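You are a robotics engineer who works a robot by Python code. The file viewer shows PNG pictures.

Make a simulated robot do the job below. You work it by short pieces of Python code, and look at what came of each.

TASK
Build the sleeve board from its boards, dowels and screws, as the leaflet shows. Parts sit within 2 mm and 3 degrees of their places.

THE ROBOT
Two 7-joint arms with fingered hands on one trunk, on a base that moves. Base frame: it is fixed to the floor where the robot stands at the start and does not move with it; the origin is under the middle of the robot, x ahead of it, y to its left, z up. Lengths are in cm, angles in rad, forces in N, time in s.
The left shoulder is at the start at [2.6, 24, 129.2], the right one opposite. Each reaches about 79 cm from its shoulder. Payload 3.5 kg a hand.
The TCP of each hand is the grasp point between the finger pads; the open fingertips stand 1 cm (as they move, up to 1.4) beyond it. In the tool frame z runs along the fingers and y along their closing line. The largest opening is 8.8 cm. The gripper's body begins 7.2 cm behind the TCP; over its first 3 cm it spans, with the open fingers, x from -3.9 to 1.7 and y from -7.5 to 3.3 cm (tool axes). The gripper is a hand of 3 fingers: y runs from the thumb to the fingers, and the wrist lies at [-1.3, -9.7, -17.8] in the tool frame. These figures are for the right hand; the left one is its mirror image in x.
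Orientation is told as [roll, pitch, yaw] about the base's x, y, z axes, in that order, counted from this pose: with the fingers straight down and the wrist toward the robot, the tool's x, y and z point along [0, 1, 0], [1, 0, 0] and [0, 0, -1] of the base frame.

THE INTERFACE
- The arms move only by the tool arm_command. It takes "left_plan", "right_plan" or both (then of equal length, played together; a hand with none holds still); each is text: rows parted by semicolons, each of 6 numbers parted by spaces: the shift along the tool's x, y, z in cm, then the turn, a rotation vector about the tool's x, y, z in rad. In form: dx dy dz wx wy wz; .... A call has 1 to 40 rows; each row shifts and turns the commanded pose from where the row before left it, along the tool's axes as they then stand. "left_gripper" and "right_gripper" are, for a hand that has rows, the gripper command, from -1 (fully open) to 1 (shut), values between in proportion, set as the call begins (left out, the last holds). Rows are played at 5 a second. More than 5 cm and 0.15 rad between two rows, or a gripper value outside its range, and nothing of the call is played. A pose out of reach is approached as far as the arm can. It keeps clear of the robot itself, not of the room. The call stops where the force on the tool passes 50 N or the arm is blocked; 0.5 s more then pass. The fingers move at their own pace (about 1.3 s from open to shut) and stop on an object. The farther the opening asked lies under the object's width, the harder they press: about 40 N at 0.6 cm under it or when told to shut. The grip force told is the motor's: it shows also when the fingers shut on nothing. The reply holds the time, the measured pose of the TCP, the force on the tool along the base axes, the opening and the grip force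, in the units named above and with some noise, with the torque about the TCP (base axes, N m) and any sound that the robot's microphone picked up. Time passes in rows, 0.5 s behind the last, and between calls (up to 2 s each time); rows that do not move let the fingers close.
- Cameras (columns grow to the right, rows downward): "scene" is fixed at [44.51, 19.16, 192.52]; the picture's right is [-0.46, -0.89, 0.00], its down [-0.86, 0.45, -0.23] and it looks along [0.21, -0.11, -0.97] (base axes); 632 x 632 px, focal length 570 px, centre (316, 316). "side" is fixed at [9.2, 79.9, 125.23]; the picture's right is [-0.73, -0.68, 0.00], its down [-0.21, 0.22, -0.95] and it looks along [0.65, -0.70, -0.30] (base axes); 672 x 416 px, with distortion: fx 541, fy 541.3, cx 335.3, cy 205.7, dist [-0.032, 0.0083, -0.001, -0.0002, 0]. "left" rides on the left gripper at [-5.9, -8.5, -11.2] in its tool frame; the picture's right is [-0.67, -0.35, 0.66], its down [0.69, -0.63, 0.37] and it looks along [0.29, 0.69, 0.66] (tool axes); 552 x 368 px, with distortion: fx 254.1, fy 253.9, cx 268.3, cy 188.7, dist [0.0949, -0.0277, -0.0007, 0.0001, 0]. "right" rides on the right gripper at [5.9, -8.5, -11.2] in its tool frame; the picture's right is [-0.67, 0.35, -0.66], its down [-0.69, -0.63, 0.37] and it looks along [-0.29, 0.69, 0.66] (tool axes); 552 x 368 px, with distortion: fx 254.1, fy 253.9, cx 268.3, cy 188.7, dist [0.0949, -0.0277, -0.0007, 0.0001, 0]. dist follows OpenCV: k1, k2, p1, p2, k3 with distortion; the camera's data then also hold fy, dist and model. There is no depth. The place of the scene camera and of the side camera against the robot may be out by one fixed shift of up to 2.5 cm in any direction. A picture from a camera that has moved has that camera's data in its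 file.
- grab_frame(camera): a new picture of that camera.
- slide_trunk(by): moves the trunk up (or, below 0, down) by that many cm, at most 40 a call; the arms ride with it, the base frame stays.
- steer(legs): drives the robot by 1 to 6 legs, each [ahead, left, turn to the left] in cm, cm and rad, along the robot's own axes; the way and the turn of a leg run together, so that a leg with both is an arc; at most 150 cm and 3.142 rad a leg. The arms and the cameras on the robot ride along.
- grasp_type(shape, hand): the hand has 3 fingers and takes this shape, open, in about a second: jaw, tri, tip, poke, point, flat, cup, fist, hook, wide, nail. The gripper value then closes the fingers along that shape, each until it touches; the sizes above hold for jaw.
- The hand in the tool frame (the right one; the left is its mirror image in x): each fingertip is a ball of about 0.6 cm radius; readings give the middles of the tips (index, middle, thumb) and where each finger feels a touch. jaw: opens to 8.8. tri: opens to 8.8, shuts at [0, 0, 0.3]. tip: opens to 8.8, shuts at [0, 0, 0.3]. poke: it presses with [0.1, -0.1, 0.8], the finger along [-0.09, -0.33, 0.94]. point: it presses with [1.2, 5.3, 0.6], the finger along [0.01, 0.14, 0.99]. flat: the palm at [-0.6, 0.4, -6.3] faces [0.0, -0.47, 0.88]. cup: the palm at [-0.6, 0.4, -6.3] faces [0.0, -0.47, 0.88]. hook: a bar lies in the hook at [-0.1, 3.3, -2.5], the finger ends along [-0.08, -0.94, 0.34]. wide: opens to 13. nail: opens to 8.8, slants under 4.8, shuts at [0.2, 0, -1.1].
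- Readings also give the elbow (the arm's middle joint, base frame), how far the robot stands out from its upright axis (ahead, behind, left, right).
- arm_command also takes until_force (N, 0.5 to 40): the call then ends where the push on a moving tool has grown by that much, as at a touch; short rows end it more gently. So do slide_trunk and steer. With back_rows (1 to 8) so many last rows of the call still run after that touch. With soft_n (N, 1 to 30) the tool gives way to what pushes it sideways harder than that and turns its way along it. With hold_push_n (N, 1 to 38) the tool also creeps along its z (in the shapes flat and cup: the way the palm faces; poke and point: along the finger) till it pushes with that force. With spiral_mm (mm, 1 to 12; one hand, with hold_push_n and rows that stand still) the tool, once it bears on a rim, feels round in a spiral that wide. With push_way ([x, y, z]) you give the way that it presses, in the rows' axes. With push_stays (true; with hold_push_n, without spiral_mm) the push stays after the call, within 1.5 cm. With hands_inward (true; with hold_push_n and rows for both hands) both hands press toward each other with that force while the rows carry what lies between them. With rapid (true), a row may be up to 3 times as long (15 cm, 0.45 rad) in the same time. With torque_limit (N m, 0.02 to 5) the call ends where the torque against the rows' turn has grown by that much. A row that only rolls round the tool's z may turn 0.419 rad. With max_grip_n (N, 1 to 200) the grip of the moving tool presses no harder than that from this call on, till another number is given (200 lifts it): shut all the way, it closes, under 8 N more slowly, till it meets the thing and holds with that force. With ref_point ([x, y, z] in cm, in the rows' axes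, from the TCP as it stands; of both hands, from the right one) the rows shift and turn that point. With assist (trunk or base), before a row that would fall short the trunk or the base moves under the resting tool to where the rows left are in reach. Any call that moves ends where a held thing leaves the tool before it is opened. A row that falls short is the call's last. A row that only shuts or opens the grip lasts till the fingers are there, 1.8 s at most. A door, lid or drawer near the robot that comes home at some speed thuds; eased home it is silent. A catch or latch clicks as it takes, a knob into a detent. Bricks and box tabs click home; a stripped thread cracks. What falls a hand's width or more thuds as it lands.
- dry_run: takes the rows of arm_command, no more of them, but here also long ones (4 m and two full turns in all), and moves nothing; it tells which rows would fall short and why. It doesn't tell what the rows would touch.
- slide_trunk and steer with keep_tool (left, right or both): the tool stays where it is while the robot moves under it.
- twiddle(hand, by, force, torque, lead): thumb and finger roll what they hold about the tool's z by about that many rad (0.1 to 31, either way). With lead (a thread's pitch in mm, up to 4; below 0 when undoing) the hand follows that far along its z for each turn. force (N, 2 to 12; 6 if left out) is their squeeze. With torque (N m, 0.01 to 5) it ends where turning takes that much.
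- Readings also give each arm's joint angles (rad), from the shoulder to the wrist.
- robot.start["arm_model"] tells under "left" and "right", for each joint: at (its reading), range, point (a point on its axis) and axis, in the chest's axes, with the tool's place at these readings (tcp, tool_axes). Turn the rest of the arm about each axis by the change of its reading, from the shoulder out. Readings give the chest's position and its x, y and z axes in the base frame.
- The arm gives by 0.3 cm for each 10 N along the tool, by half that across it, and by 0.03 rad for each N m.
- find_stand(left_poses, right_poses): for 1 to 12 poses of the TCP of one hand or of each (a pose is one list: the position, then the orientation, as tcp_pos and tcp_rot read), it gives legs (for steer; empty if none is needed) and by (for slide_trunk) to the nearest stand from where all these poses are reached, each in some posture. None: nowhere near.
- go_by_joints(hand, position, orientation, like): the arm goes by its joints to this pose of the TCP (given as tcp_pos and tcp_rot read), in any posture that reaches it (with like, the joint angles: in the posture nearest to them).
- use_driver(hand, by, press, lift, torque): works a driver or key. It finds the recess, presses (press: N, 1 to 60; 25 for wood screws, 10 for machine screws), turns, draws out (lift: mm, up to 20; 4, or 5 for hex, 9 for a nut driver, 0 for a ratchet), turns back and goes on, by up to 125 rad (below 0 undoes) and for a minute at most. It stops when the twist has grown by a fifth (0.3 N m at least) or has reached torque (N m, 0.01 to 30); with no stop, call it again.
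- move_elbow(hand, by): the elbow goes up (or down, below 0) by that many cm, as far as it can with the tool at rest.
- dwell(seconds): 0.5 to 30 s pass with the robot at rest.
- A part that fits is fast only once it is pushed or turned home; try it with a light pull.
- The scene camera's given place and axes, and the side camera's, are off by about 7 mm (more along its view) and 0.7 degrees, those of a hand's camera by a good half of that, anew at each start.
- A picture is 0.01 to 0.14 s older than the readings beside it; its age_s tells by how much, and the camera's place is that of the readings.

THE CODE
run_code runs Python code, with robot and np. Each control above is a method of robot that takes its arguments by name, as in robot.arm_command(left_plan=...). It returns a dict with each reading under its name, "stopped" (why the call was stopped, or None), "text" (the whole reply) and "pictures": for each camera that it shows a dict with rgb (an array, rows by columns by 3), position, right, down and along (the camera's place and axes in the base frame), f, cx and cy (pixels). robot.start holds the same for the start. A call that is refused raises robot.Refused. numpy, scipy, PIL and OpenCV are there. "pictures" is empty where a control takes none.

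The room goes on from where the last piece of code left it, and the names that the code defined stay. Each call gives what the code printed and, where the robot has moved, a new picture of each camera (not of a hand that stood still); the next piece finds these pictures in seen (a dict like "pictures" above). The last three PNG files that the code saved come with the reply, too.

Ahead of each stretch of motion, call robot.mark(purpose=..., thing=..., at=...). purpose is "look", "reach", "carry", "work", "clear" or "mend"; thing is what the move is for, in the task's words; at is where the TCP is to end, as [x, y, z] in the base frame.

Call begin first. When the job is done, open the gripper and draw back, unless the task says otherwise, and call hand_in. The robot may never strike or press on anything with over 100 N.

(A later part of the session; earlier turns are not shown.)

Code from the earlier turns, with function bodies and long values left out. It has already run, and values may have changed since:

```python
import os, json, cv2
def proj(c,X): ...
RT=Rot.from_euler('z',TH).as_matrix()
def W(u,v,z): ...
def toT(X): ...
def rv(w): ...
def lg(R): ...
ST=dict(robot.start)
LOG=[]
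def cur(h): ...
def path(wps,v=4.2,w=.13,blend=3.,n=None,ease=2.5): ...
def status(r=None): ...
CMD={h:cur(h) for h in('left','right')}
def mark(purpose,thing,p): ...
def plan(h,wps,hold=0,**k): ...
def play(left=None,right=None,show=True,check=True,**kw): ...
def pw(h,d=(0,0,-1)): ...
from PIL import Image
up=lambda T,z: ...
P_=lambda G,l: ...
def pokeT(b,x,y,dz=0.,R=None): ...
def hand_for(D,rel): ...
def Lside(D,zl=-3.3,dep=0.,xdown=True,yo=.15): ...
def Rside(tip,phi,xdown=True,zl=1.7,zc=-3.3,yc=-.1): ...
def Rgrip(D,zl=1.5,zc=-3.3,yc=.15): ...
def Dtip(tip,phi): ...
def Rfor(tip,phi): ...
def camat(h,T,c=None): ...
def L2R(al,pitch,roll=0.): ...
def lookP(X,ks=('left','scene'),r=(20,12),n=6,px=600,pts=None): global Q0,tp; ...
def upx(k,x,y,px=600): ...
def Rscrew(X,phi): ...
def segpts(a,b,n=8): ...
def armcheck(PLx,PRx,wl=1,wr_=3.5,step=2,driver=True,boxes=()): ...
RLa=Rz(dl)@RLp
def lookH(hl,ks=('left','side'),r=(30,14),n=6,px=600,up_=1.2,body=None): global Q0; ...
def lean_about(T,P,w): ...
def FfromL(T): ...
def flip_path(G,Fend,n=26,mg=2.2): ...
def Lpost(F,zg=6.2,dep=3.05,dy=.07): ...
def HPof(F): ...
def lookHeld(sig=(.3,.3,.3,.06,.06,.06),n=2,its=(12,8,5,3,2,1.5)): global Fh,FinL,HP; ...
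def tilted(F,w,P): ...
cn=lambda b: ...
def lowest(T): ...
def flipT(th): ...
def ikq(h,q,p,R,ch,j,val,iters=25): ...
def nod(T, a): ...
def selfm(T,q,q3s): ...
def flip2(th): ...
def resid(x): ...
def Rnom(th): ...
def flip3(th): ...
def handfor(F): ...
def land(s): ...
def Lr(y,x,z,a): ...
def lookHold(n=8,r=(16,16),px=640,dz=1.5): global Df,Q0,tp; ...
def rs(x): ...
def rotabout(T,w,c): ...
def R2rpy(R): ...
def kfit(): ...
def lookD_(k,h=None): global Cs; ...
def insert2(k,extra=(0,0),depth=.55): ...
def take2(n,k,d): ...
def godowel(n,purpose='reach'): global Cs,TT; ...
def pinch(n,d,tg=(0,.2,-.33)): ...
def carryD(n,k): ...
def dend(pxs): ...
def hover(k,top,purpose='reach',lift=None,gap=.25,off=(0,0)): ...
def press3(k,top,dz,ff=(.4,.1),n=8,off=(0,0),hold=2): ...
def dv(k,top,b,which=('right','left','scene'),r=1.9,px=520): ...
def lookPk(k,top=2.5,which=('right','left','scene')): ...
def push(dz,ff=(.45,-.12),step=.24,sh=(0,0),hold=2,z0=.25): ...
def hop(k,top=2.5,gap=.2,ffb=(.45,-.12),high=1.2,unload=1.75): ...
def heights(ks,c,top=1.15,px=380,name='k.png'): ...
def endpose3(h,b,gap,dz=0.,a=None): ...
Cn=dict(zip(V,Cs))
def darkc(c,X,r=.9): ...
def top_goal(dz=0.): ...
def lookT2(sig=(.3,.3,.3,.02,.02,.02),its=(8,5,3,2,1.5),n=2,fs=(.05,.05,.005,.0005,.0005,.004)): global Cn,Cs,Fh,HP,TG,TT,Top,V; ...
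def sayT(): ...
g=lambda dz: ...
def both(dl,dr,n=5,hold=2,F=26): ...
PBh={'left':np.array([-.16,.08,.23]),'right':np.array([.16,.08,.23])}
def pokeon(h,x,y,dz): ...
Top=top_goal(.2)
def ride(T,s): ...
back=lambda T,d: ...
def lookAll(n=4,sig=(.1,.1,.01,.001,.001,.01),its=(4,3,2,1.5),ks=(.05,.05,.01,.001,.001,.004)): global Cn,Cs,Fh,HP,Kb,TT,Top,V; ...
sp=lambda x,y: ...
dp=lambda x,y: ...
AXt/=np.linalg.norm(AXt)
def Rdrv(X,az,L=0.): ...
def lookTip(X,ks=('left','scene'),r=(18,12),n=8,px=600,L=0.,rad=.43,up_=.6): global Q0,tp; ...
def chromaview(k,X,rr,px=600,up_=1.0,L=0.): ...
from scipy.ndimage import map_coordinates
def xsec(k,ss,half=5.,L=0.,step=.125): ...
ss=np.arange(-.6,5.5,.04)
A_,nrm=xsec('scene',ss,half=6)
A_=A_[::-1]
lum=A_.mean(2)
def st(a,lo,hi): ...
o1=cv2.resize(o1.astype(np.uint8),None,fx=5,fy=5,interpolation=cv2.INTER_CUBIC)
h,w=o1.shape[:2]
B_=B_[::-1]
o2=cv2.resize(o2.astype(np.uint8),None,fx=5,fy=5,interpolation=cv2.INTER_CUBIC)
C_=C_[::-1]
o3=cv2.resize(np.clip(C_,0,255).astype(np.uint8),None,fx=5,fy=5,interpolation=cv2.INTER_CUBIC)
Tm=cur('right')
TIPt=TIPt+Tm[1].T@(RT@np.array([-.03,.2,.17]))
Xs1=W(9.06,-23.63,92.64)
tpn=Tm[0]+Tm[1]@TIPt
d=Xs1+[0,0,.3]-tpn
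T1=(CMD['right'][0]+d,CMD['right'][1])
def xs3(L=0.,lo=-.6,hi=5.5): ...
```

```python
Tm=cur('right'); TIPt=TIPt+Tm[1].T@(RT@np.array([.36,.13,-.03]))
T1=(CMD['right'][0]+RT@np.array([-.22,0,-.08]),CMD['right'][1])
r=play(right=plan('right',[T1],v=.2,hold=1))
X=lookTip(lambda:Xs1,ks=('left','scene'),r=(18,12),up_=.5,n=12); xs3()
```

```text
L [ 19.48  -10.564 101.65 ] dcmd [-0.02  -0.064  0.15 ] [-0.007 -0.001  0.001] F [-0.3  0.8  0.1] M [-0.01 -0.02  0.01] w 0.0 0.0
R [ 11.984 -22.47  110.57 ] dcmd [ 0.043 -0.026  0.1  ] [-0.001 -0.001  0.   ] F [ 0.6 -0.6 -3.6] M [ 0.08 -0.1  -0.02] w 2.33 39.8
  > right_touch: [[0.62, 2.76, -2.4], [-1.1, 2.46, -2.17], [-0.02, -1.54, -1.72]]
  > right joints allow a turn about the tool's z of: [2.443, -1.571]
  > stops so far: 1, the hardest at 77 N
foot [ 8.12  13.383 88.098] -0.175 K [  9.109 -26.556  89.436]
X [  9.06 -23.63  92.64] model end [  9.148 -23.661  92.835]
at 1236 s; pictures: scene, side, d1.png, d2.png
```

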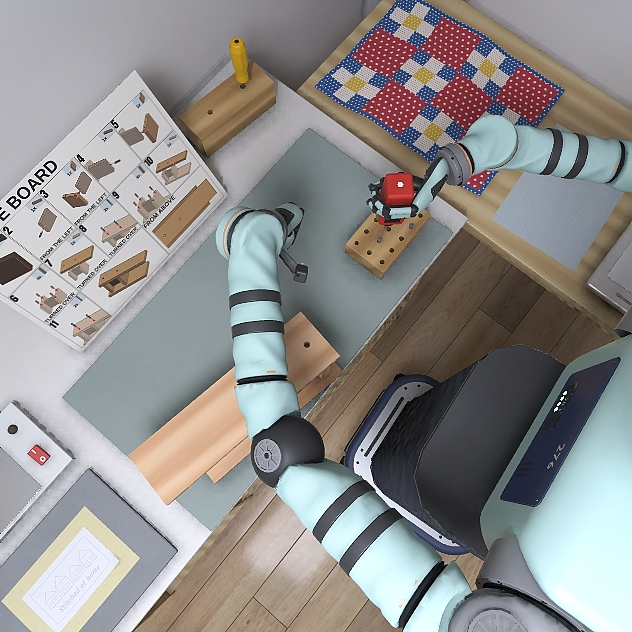

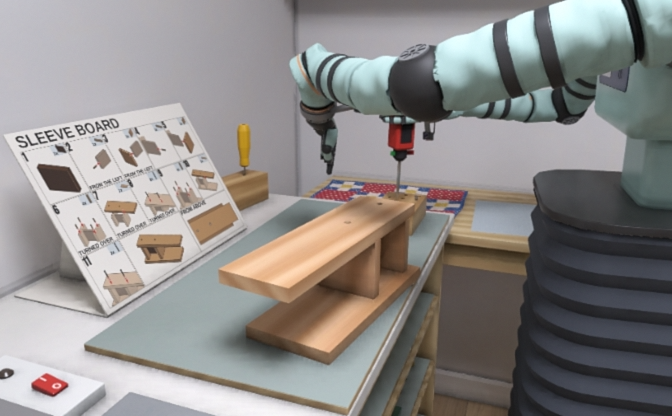

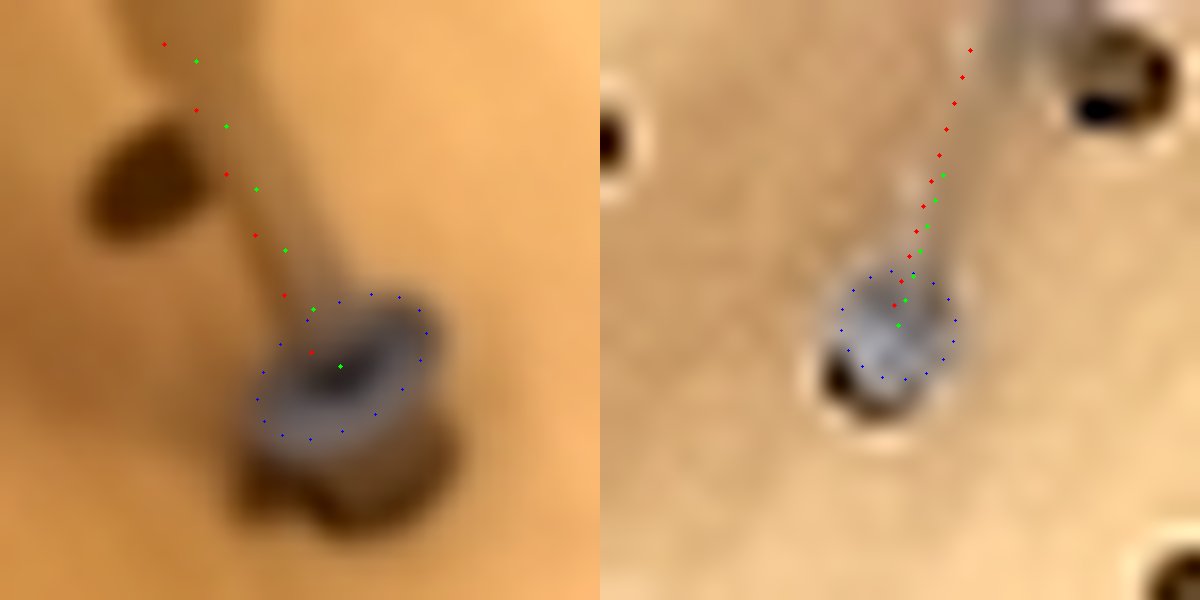

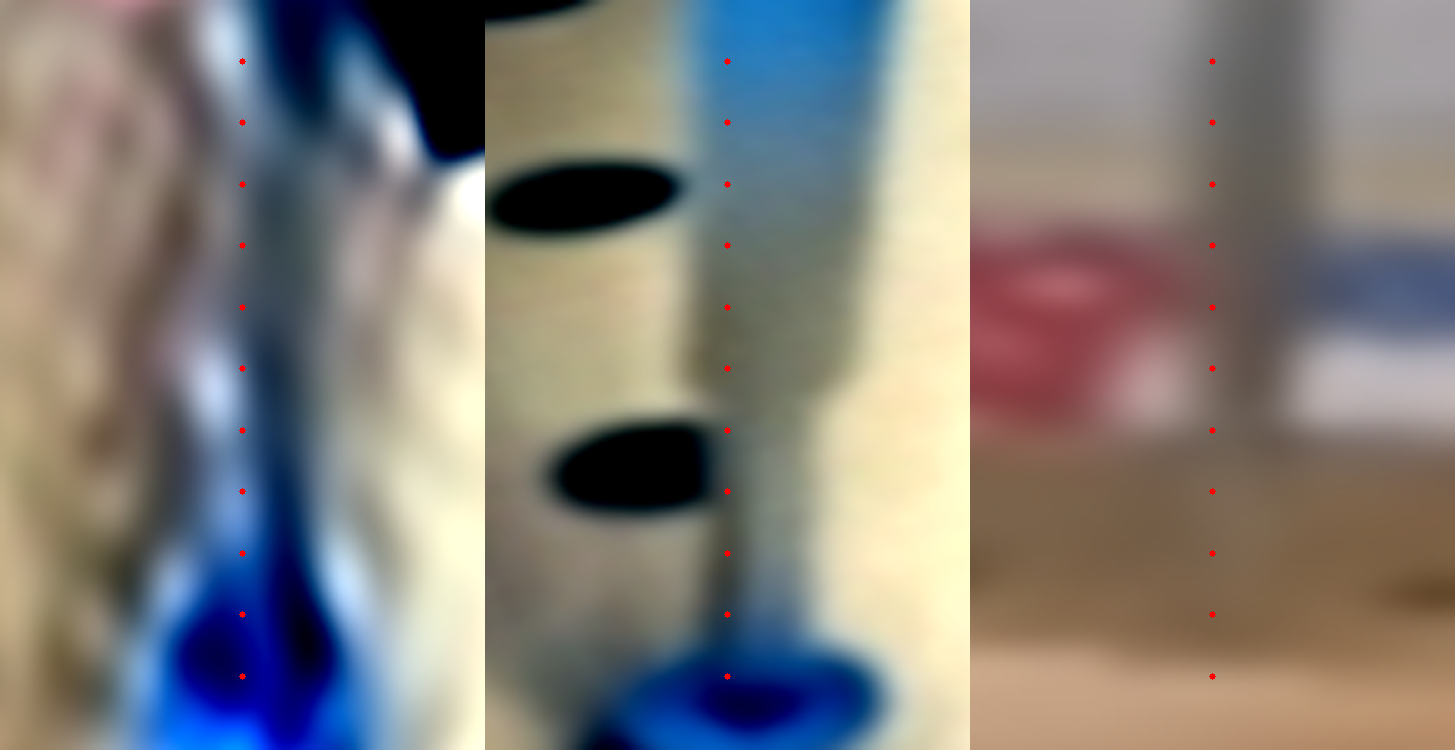

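```python
p0,R0=CMD['right']
T1=(p0+RT@np.array([.04,.06,-.12]),R0); T2=(p0+RT@np.array([.04,.06,-.8]),R0)
mark('work','screw',T2[0])
r=play(right=plan('right',[T1,T2],v=.2,hold=2,blend=.05))
print(ST.get('right_mean force'))
X=lookTip(lambda:Xs1,ks=('left','scene'),r=(18,12),up_=.5,n=12); xs3()
```

```text
L [ 19.43  -10.553 101.66 ] dcmd [-0.07  -0.053  0.16 ] [-1.802 -0.157  1.928] F [0.  0.5 0.4] M [ 0.01 -0.03 -0.01] w 0.0 0.0
R [ 11.937 -22.374 109.88 ] dcmd [-0.043  0.01   0.21 ] [-1.161 -1.426  1.891] F [0.3 0.1 5.8] M [-0.06  0.14 -0.01] w 2.33 40.1
  > right_touch: [[0.56, 2.74, -2.36], [-1.11, 2.53, -2.15], [-0.04, -1.56, -1.8]]
  > right joints allow a turn about the tool's z of: [2.443, -1.571]
  > stops so far: 1, the hardest at 77 N
[-0.57, -0.13, 6.39]
foot [ 8.128 13.399 88.1  ] -0.175 K [  9.095 -26.554  89.436]
Traceback (most recent call last):
  File "code583", line 6, in <module>
    X=lookTip(lambda:Xs1,ks=('left','scene'),r=(18,12),up_=.5,n=12); xs3()
  File "code568", line 14, in lookTip
    im=np.pad(c['rgb'],((99,99),(99,99),(0,0)),mode='edge')[q[1]+99:q[1]+99+2*rr,q[0]+99:q[0]+99+2*rr].astype(float); lo,hi=np.percentile(im,.5),np.percentile(im,99.7); im=np.clip((im-lo)/(hi-lo),0,1)*255
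                                                                                                                            ~~~~~~~~~~~~~^^^^^^^
IndexError: index -1 is out of bounds for axis 0 with size 0
at 1239 s; pictures: scene, right, side
```

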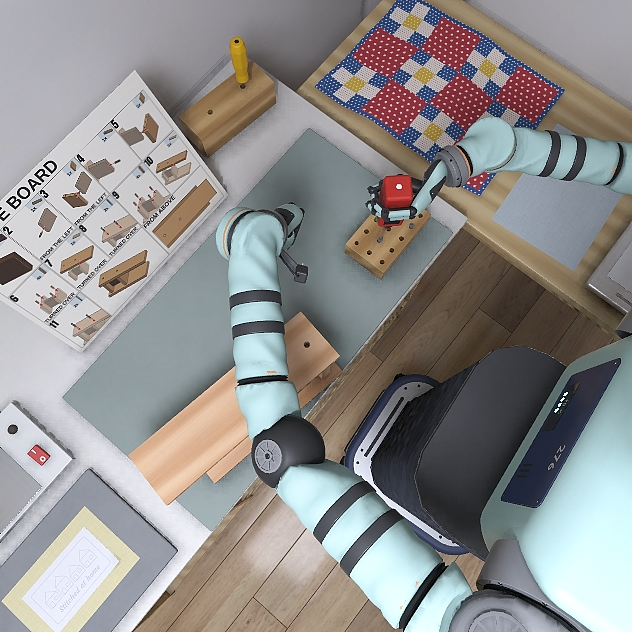

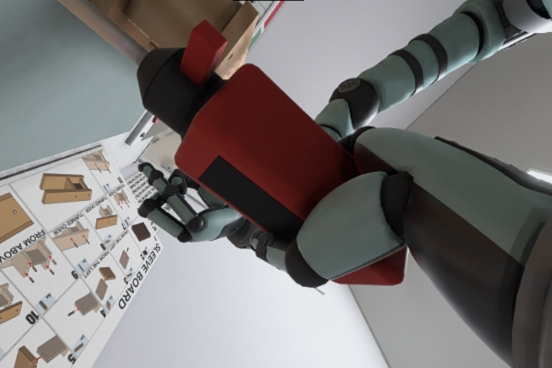

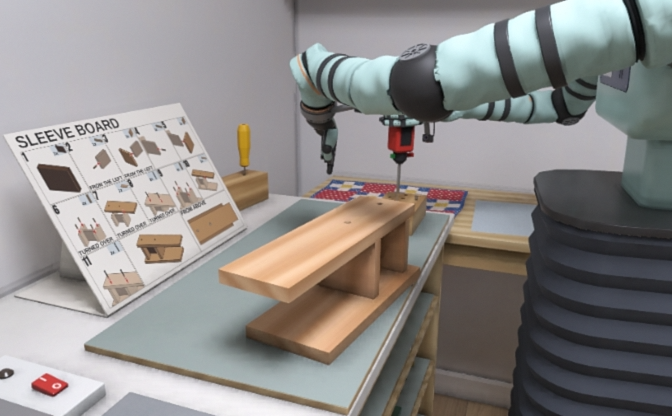

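```python
R0=np.array([[0,1,0],[1,0,0],[0,0,-1.]])
status()
import types
fn={k:v for k,v in list(globals().items()) if isinstance(v,types.FunctionType) and v.__globals__ is globals()}
def names(co):
    s=set(co.co_names)
    for c in co.co_consts:
        if isinstance(c,types.CodeType): s|=names(c)
    return s
for nm in ['p0','T1','T2','d','X','st','ss','h','w','m','A_','B_','C_','o1','o2','o3','lum','nrm','n2','n3','Tm','e','Xr','kc','known','xsec','xs3','fn','names','ex','l','s','f','k','i']:
    u=[k for k,v in fn.items() if nm in names(v.__code__)]
    if u: print(nm,u)
X=lookTip(lambda:Xs1,ks=('left','scene'),r=(18,12),up_=.5,n=12); xs3()
```

```text
L [ 19.43  -10.553 101.66 ] dcmd [-0.07  -0.053  0.16 ] [-0.007 -0.002  0.001] F [0.  0.5 0.4] M [ 0.01 -0.03 -0.01] w 0.0 0.0
R [ 11.937 -22.374 109.88 ] dcmd [-0.043  0.01   0.21 ] [-0.003  0.007  0.002] F [0.3 0.1 5.8] M [-0.06  0.14 -0.01] w 2.33 40.1
st ['xs3']
xsec ['xs3']
ex ['Lr']
foot [ 8.119 13.383 88.101] -0.175 K [  9.1   -26.549  89.437]
X [  9.06 -23.63  92.64] model end [  8.964 -23.612  92.17 ]
at 1243 s; pictures: d1.png, d2.png
```

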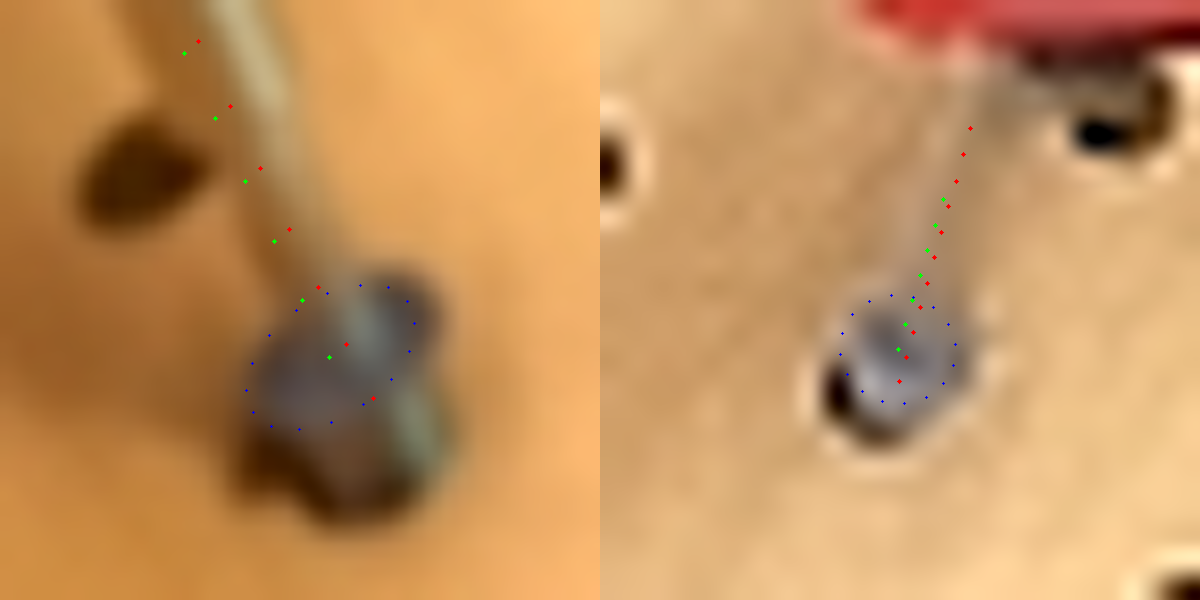

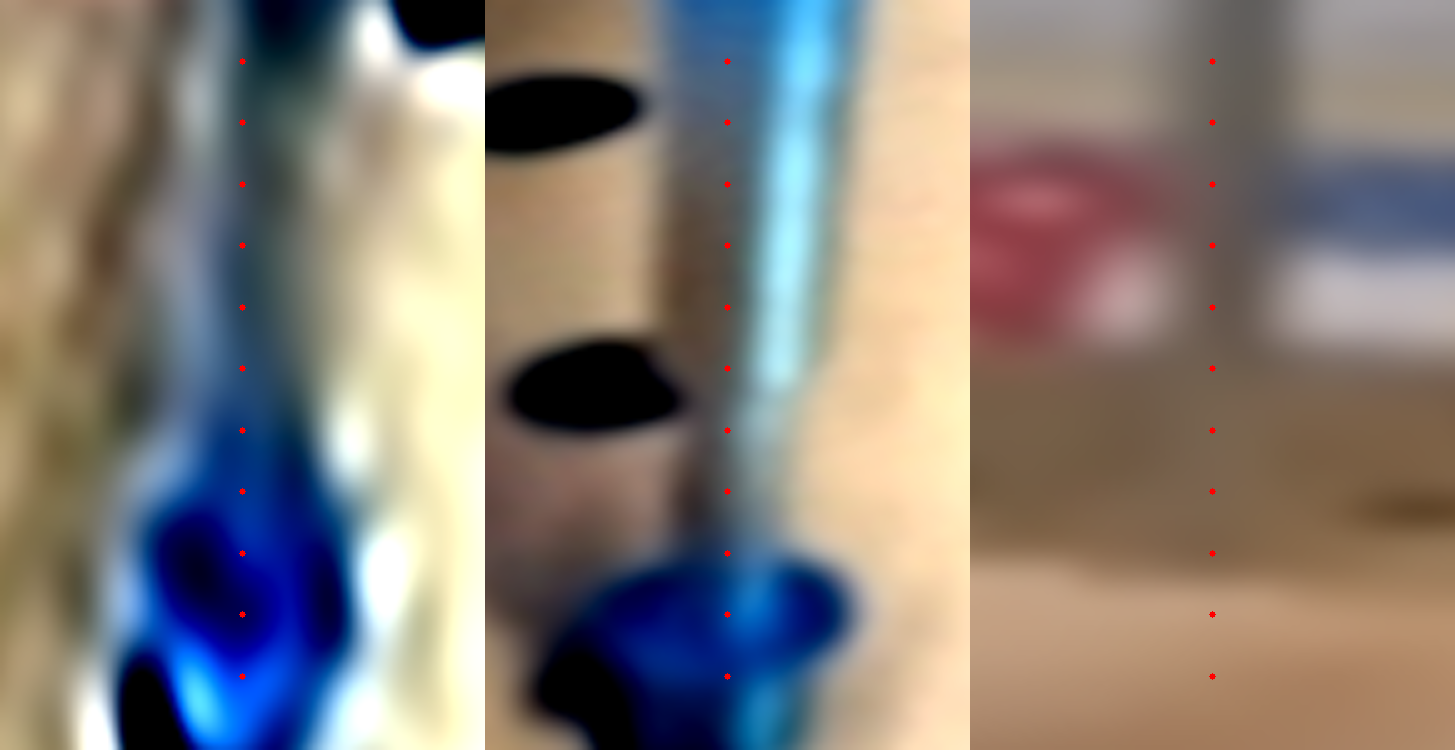

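```python
Ta=up(CMD['right'],7.0)
mark('carry','screw',Ta[0])
r=play(right=plan('right',[Ta],v=.9,hold=1))
X=lookTip(lambda:Xs1+[0,0,2.2],ks=('left','scene'),r=(60,24),up_=2.5,n=8,L=4.5); xs3(L=4.5,hi=8)
```

```text
L [ 19.48  -10.564 101.65 ] dcmd [-0.02  -0.064  0.15 ] [-0.007 -0.001  0.001] F [ 0.3 -0.3 -0.4] M [-0.06  0.01 -0.01] w 0.0 0.1
R [ 11.907 -22.394 116.63 ] dcmd [-0.073 -0.01  -0.04 ] [0.002 0.002 0.001] F [-0.4 -0.  -3.3] M [ 0.04 -0.08  0.  ] w 2.32 40.2
  > right_touch: [[0.67, 2.71, -2.43], [-0.74, 2.51, -2.16], [0.08, -1.44, -1.67]]
  > right joints allow a turn about the tool's z of: [2.443, -1.745]
  > stops so far: 1, the hardest at 77 N
foot [ 8.119 13.392 88.103] -0.175 K [  9.102 -26.551  89.437]
X [  9.06 -23.63  94.84] model end [  9.013 -23.528  94.4  ]
at 1245 s; pictures: scene, right, side, d1.png, d2.png
```

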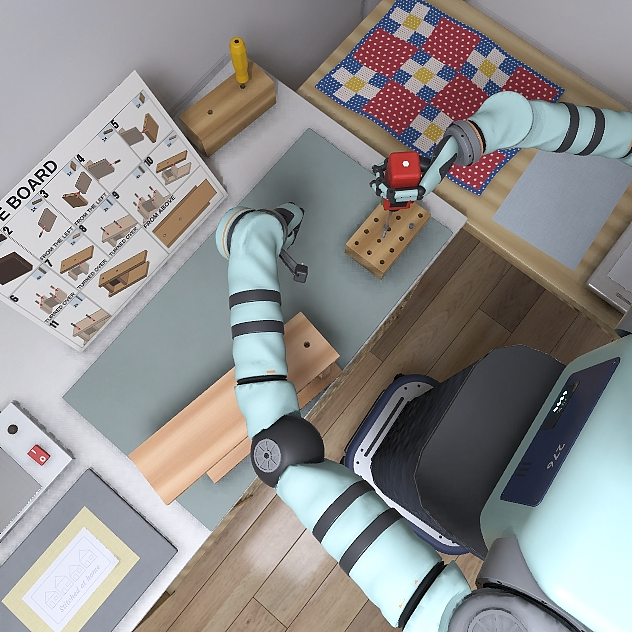

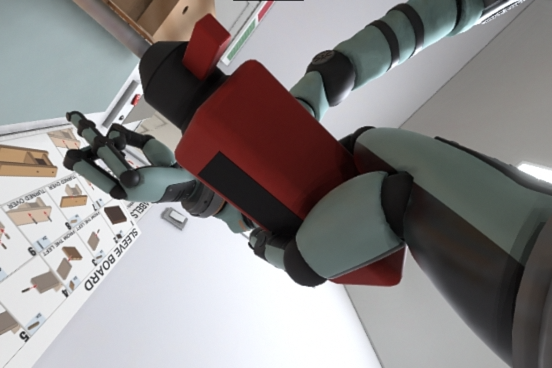

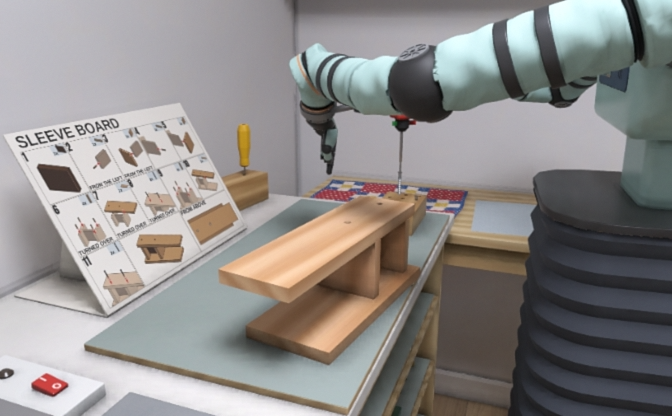

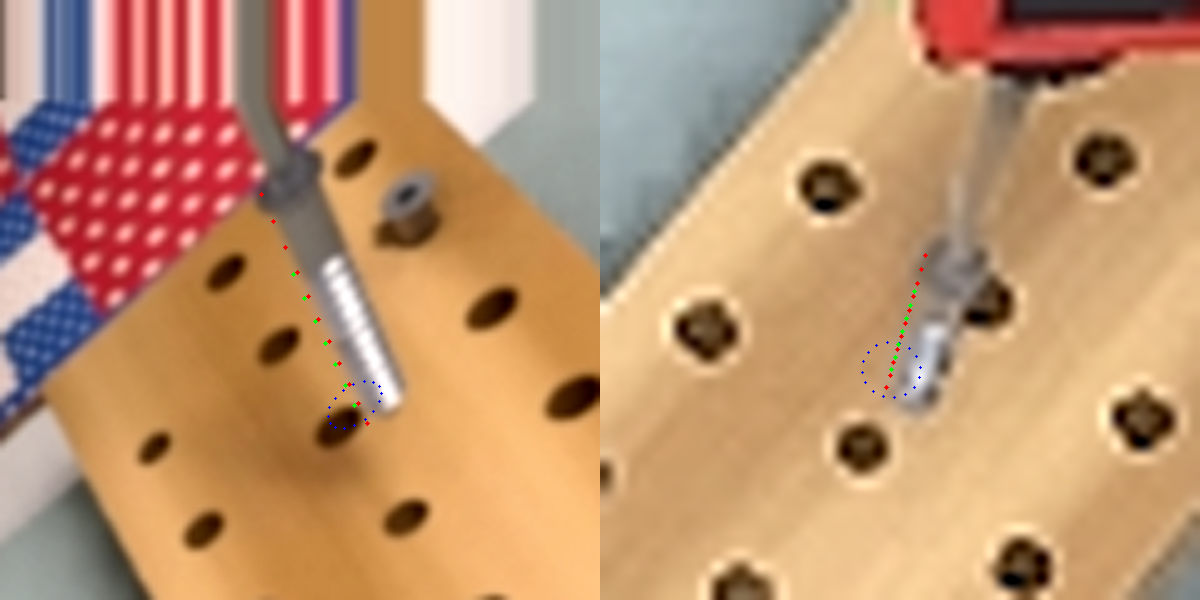

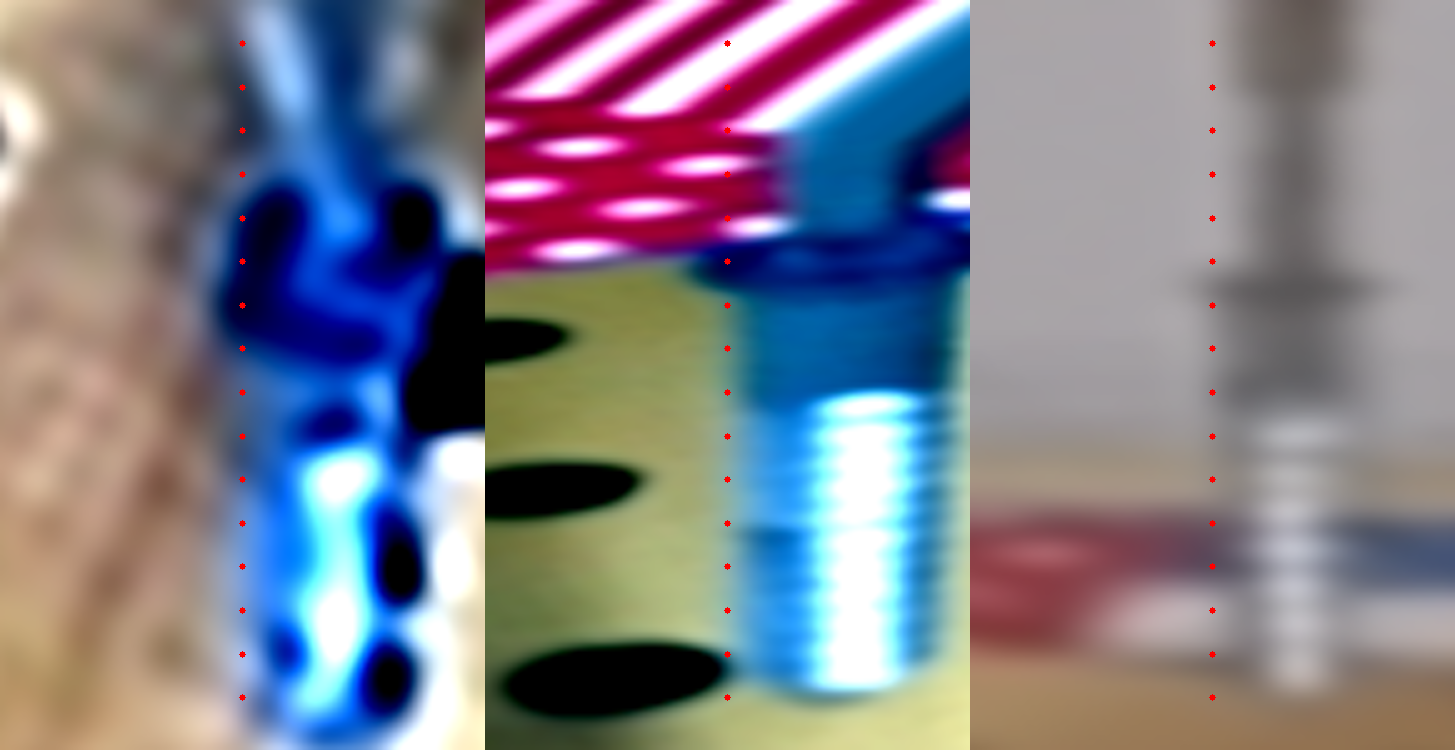

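```python
print(RLa.T@RT, PBh, Top['d'], toT(Top['t']), Top['R'].T@RT)
```

```text
[[ 0.028  0.995 -0.093]
 [ 0.936  0.007  0.351]
 [ 0.35  -0.097 -0.932]] {'left': array([-0.16,  0.08,  0.23]), 'right': array([0.16, 0.08, 0.23])} [10.001 36.     1.802] [ 8.612 16.295 98.955] [[ 0.985 -0.174 -0.   ]
 [ 0.174  0.985 -0.002]
 [ 0.     0.001  1.   ]]
at 1245 s; pictures: none, as the robot has not moved
```

```python
Tm=cur('right'); TIPt=TIPt+Tm[1].T@(RT@np.array([-.3,-.12,.02]))   # middle of the rocking range
hB=lambda:P_(Top,(0,-15.08,.9)); hA=lambda:P_(Top,(0,-4.29,.9))
print(toT(hB()),toT(hA()))
LS=4.5
RB1=Rdrv(hB()+[0,0,1.0],62,LS)
# right: rise first, then over
Rm1=Rdrv(W(8.8,-21.5,101.5),34,LS); Rm2=Rdrv(hB()+[0,0,3.0]+RT@np.array([.3,-3,0]),58,LS)
PRc=path([CMD['right'],Rm1,Rm2,RB1],v=2.6,w=.1,blend=3)
LB0=pokeT(Top,0,-7.6,.6,RLa)
Lm1=(W(17,-4,106.5),CMD['left'][1]@rv(.25*lg(CMD['left'][1].T@RLa))); Lm2=(LB0[0]+[0,0,4]+RT@np.array([1.5,-1,0]),RLa)
PLc=path([CMD['left'],Lm1,Lm2,LB0],v=3,w=.12,blend=3)
print(len(PRc),len(PLc),np.linalg.norm(lg(CMD['left'][1].T@RLa)),toT(LB0[0]),toT(RB1[0]))
armcheck(PLc,PRc,boxes=[Top])
```

```text
[ 5.993  1.446 99.877] [ 7.867 12.072 99.861]
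15 16 1.3646741086655656 [  7.141   8.993 101.257] [  8.03    4.176 123.092]
0 arms 11.7 err 0.00 0.00 [ 1.25  0.17 -0.92  0.92  1.7  -1.34 -0.16] [ 0.16  1.09 -0.2   2.08 -0.97  0.64  0.34] [(10.4, 21.3)]
2 arms 13.2 err 0.00 0.00 [ 1.17  0.37 -0.94  1.29  1.59 -1.3   0.15] [ 0.25  1.15 -0.21  2.11 -0.96  0.61  0.46] [(8.4, 20.7)]
4 arms 13.3 err 0.00 0.00 [ 1.1   0.55 -0.94  1.6   1.41 -1.26  0.49] [ 0.42  1.17 -0.31  2.13 -0.98  0.59  0.58] [(7.5, 17.4)]
6 arms 11.5 err 0.00 0.00 [ 0.99  0.65 -0.92  1.83  1.17 -1.27  0.82] [ 0.59  1.1  -0.46  2.12 -1.03  0.58  0.63] [(5.9, 12.8)]
8 arms 9.0 err 0.00 0.00 [ 0.86  0.7  -0.89  2.01  0.96 -1.36  1.13] [ 0.73  1.   -0.59  2.09 -1.07  0.59  0.66] [(4.9, 8.4)]
10 arms 6.9 err 0.00 0.00 [ 0.73  0.73 -0.85  2.15  0.78 -1.5   1.4 ] [ 0.85  0.89 -0.68  2.02 -1.11  0.61  0.67] [(4.5, 4.4)]
12 arms 5.1 err 0.00 0.00 [ 0.6   0.72 -0.82  2.26  0.62 -1.66  1.62] [ 0.93  0.75 -0.75  1.92 -1.12  0.67  0.6 ] [(4.1, 1.7)]
14 arms 6.4 err 0.00 0.00 [ 0.48  0.75 -0.86  2.28  0.45 -1.59  1.67] [ 0.94  0.69 -0.78  1.87 -1.12  0.7   0.54] [(0.6, 0.7)]
15 arms 6.8 err 0.00 0.00 [ 0.47  0.75 -0.87  2.27  0.43 -1.57  1.67] [ 0.94  0.69 -0.78  1.87 -1.12  0.7   0.54] [(0.1, 0.7)]
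every row is in reach
at 1245 s; pictures: scene, side
```

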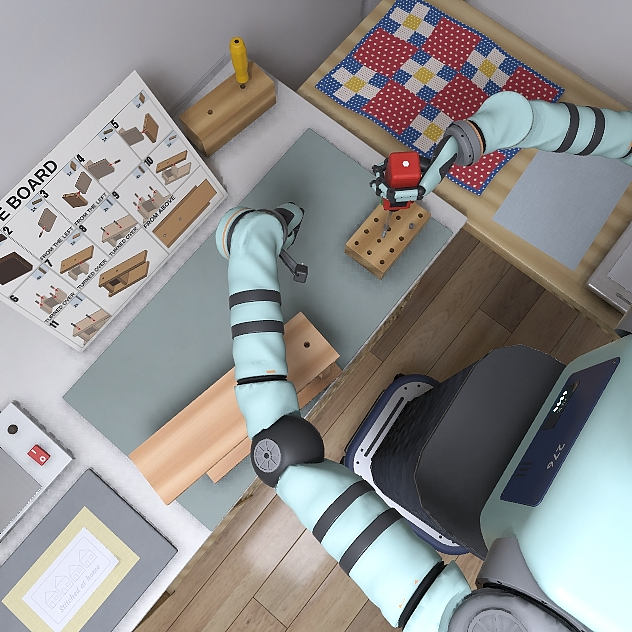

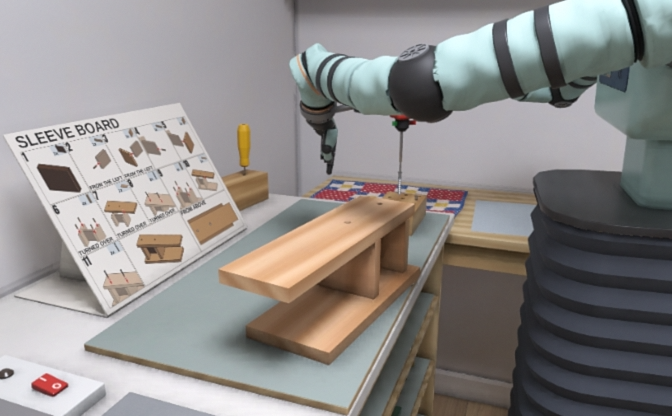

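```python
PRc=path([CMD['right'],Rm1,Rm2,RB1],n=22,blend=3,v=2.6,w=.1,ease=4); PLc=path([CMD['left'],Lm1,Lm2,LB0],v=3,w=.12,blend=3,n=20,ease=3)
mark('carry','screw',RB1[0])
r=play(left=PLc,right=PRc+[PRc[-1]])
X=lookTip(hB,ks=('left','side','scene'),r=(45,22,18),up_=1.2,n=10,L=LS,rad=.43); xs3(L=LS,hi=8,lo=-1.6)
```

```text
L [  7.054   8.899 101.13 ] dcmd [-0.087 -0.094 -0.127] [-0.001  0.001 -0.003] F [-0.6  0.1  0.7] M [0.01 0.02 0.  ] w 0.0 0.0
R [  8.107   4.192 123.09 ] dcmd [ 0.077  0.017 -0.002] [ 0.001 -0.002 -0.005] F [-0.3 -0.7 -3.2] M [ 0.09 -0.08 -0.01] w 2.31 39.8
  > right_touch: [[0.81, 2.62, -2.42], [-0.75, 2.41, -2.23], [0.03, -1.45, -1.77]]
  > left joints allow a turn about the tool's z of: [1.396, -1.047]
  > right joints allow a turn about the tool's z of: [2.443, -2.269]
  > stops so far: 1, the hardest at 77 N
foot [ 8.133 13.37  88.105] -0.175 K [  9.123 -26.527  89.438]
X [ 6.008  1.427 99.883] model end [  6.107   1.501 100.867]
at 1251 s; pictures: scene, right, left, side, d1.png, d2.png
```

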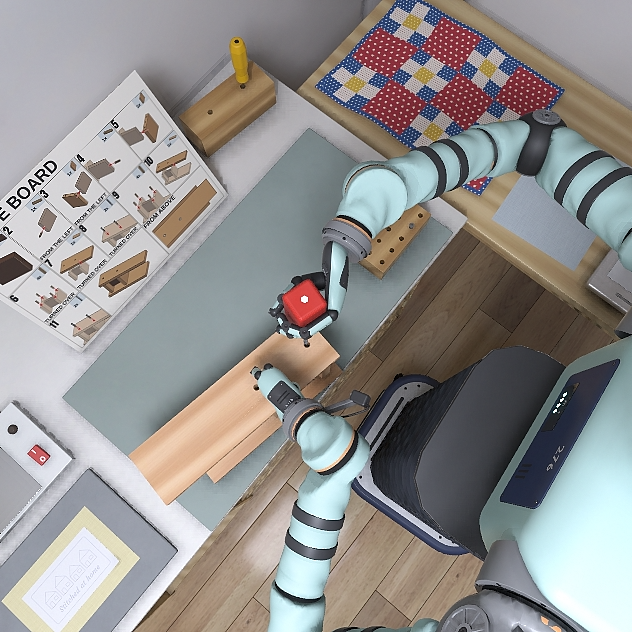

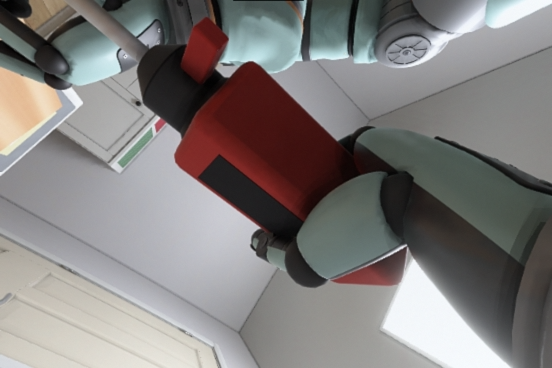

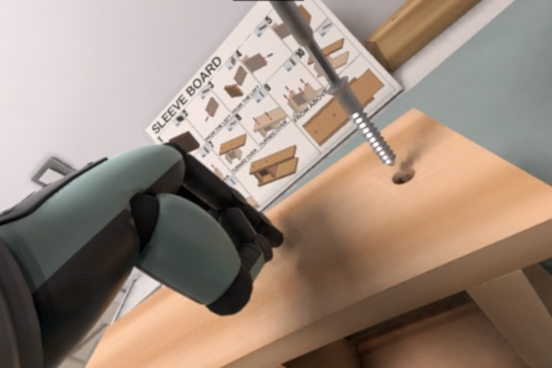

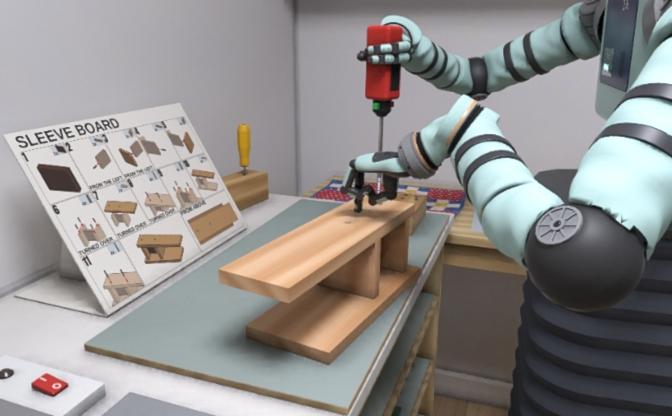

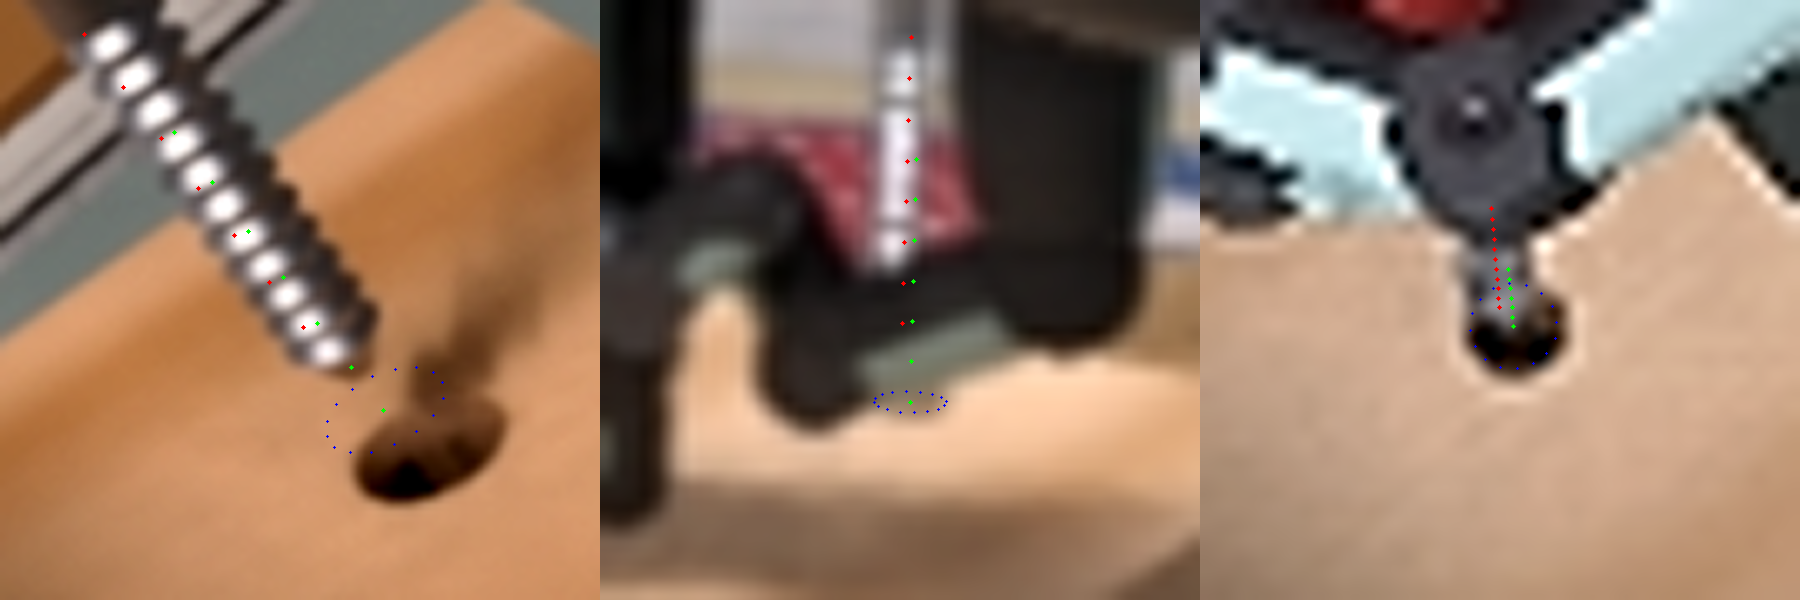

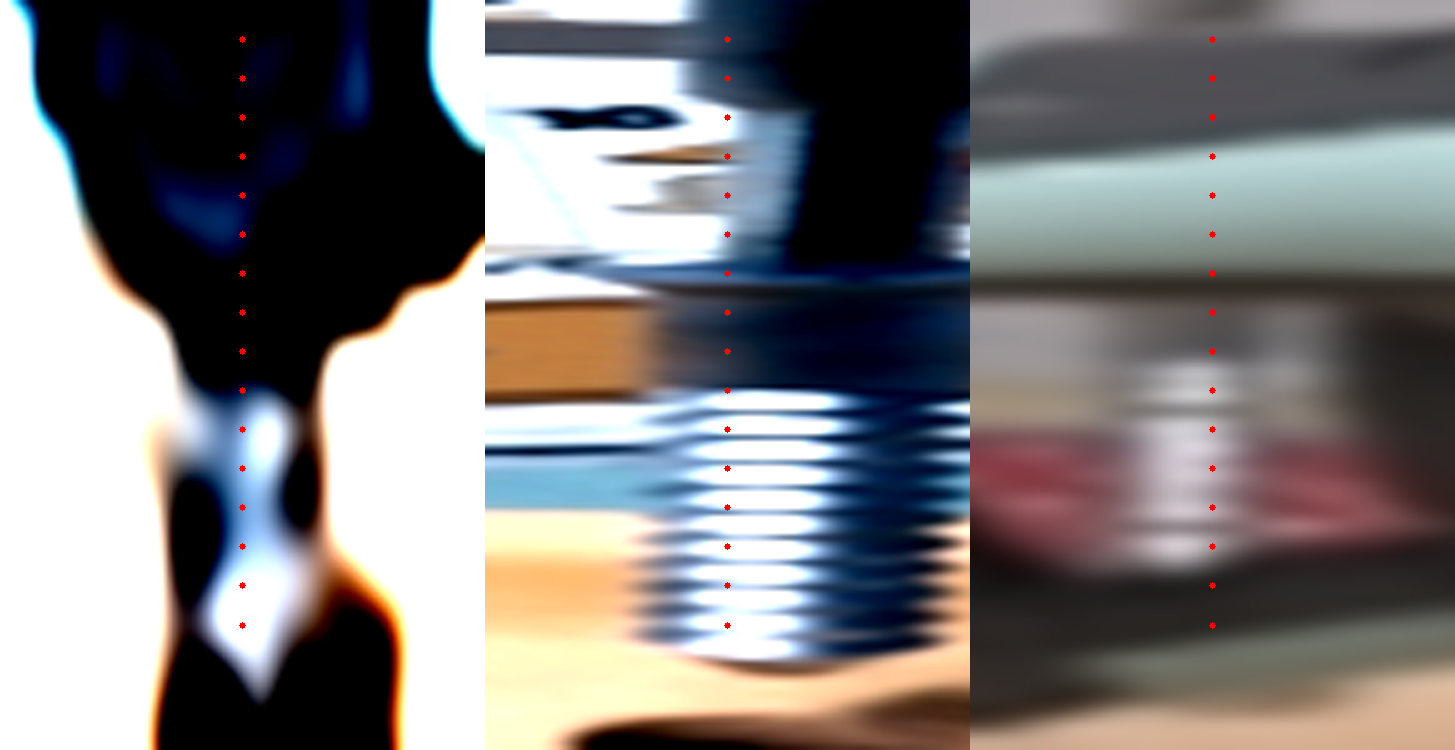

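```python
pl,Rl=CMD['left']
mark('work','top board',pl-[0,0,.6])
rowsL=[(pl-[0,0,z],Rl) for z in(.3,.6,.9,1.15,1.35,1.5,1.5,1.5,1.5,1.5)]
r=play(left=rowsL,hold_push_n=27,push_way=pw('left'),push_stays=True)
X=lookTip(hB,ks=('left','side','scene'),r=(45,22,18),up_=1.2,n=10,L=LS,rad=.43)
```

```text
L [  6.996   8.685 100.4  ] dcmd [-0.145 -0.308  0.643] [-0.003 -0.016 -0.005] F [-0.1  0.  27.2] M [-0.02 -0.21 -0.04] w 0.0 0.0
R [  7.806   4.048 123.11 ] dcmd [-0.223 -0.127  0.018] [ 0.    -0.002 -0.005] F [ 0.1  0.8 -3.3] M [ 0.07 -0.04  0.  ] w 2.31 40.2
  > left_touch: [[0.05, 0.43, 0.78], -, -]
  > right_touch: [[0.63, 2.69, -2.46], [-0.81, 2.54, -2.16], [-0.03, -1.35, -1.77]]
  > left joints allow a turn about the tool's z of: [3.142, -1.222]
  > stops so far: 1, the hardest at 77 N
foot [ 8.12  13.361 88.108] -0.175 K [  9.12  -26.516  89.438]
X [ 5.991  1.421 99.888] model end [  5.797   1.338 100.891]
at 1253 s; pictures: scene, left, side, d1.png
```

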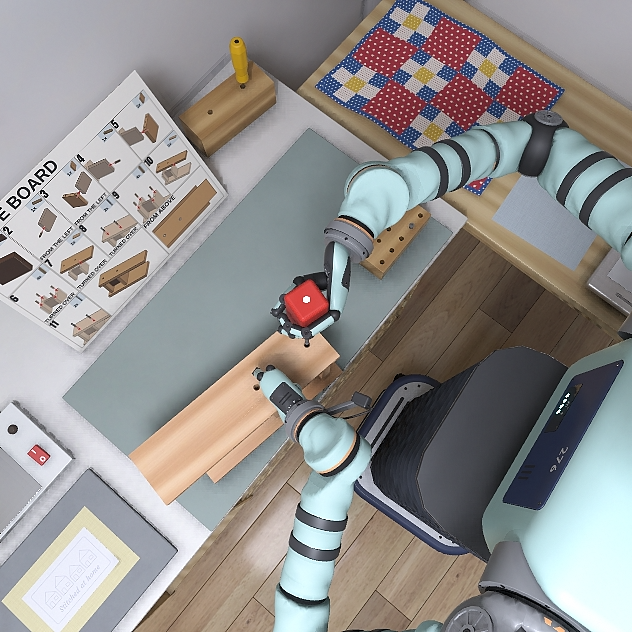

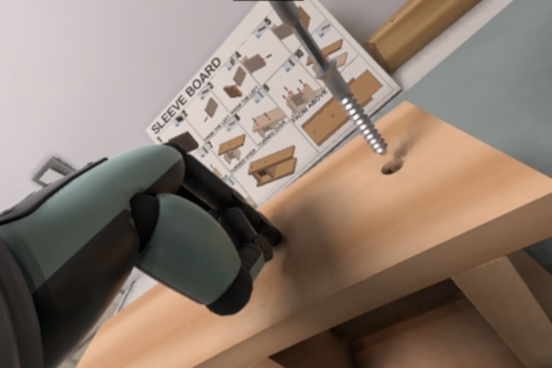

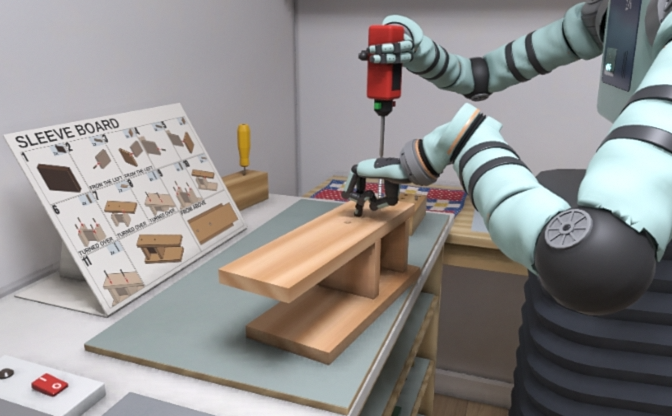

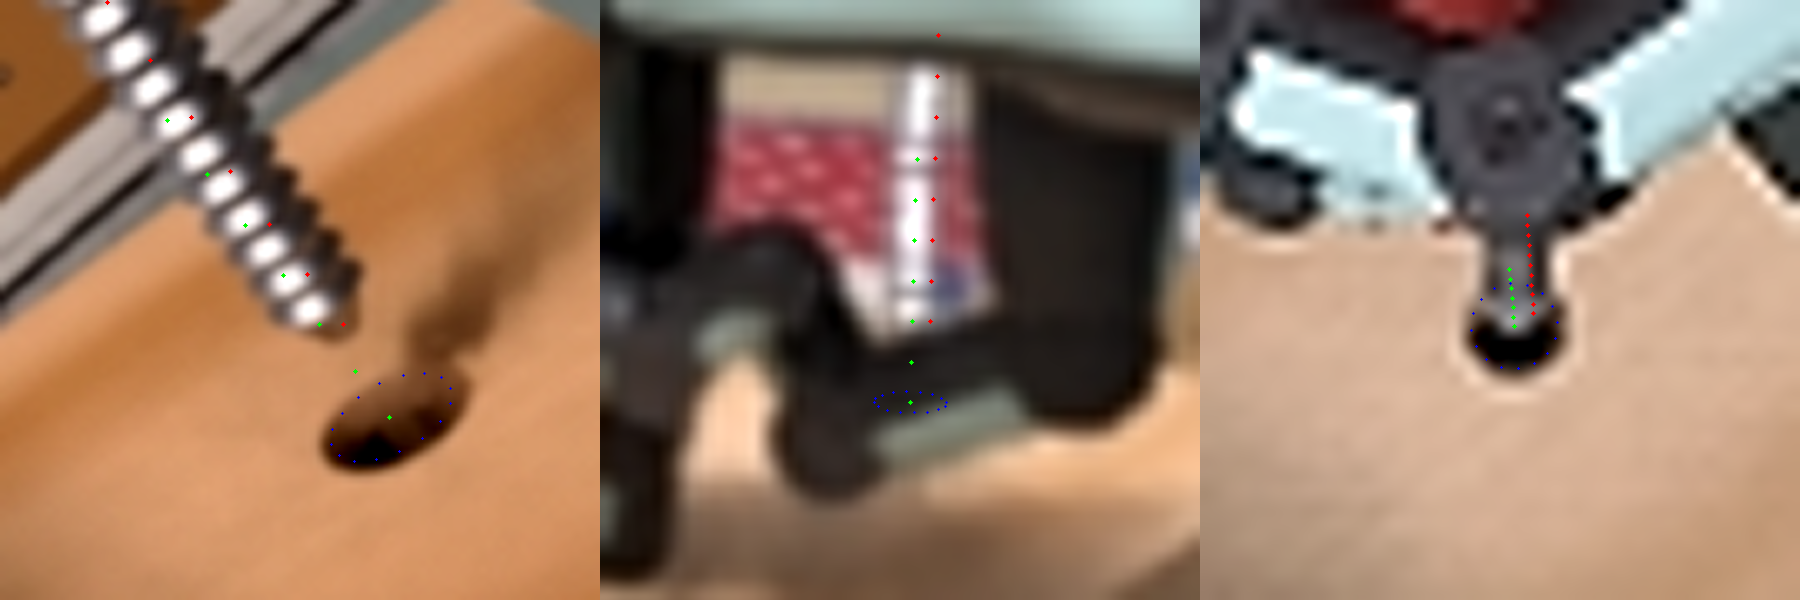

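```python
Ta=(CMD['right'][0]+RT@np.array([0,.05,-.8]),CMD['right'][1])
mark('carry','screw',Ta[0]-[0,0,2.4])
r=play(right=plan('right',[Ta],v=.3,hold=1))
X=lookTip(hB,ks=('left','side','scene'),r=(32,18,14),up_=.7,n=10,L=LS,rad=.43)
```

```text
L [  7.022   8.696 100.39 ] dcmd [-0.119 -0.298  0.633] [-0.003 -0.016 -0.005] F [ 0.8 -0.7 25.6] M [-0.02 -0.17  0.01] w 0.0 0.0
R [  8.101   4.282 122.1  ] dcmd [ 0.071  0.056 -0.192] [ 0.004  0.001 -0.005] F [ 0.7 -0.6 -4. ] M [ 0.09 -0.07 -0.01] w 2.31 39.9
  > left_touch: [[0.01, 0.4, 0.78], -, -]
  > right_touch: [[0.65, 2.64, -2.38], [-0.8, 2.5, -2.13], [0.03, -1.4, -1.84]]
  > right joints allow a turn about the tool's z of: [2.443, -2.269]
  > stops so far: 1, the hardest at 77 N
foot [ 8.119 13.36  88.109] -0.175 K [  9.118 -26.512  89.438]
X [ 5.987  1.423 99.893] model end [ 6.034  1.652 99.876]
at 1255 s; pictures: scene, right, side, d1.png
```

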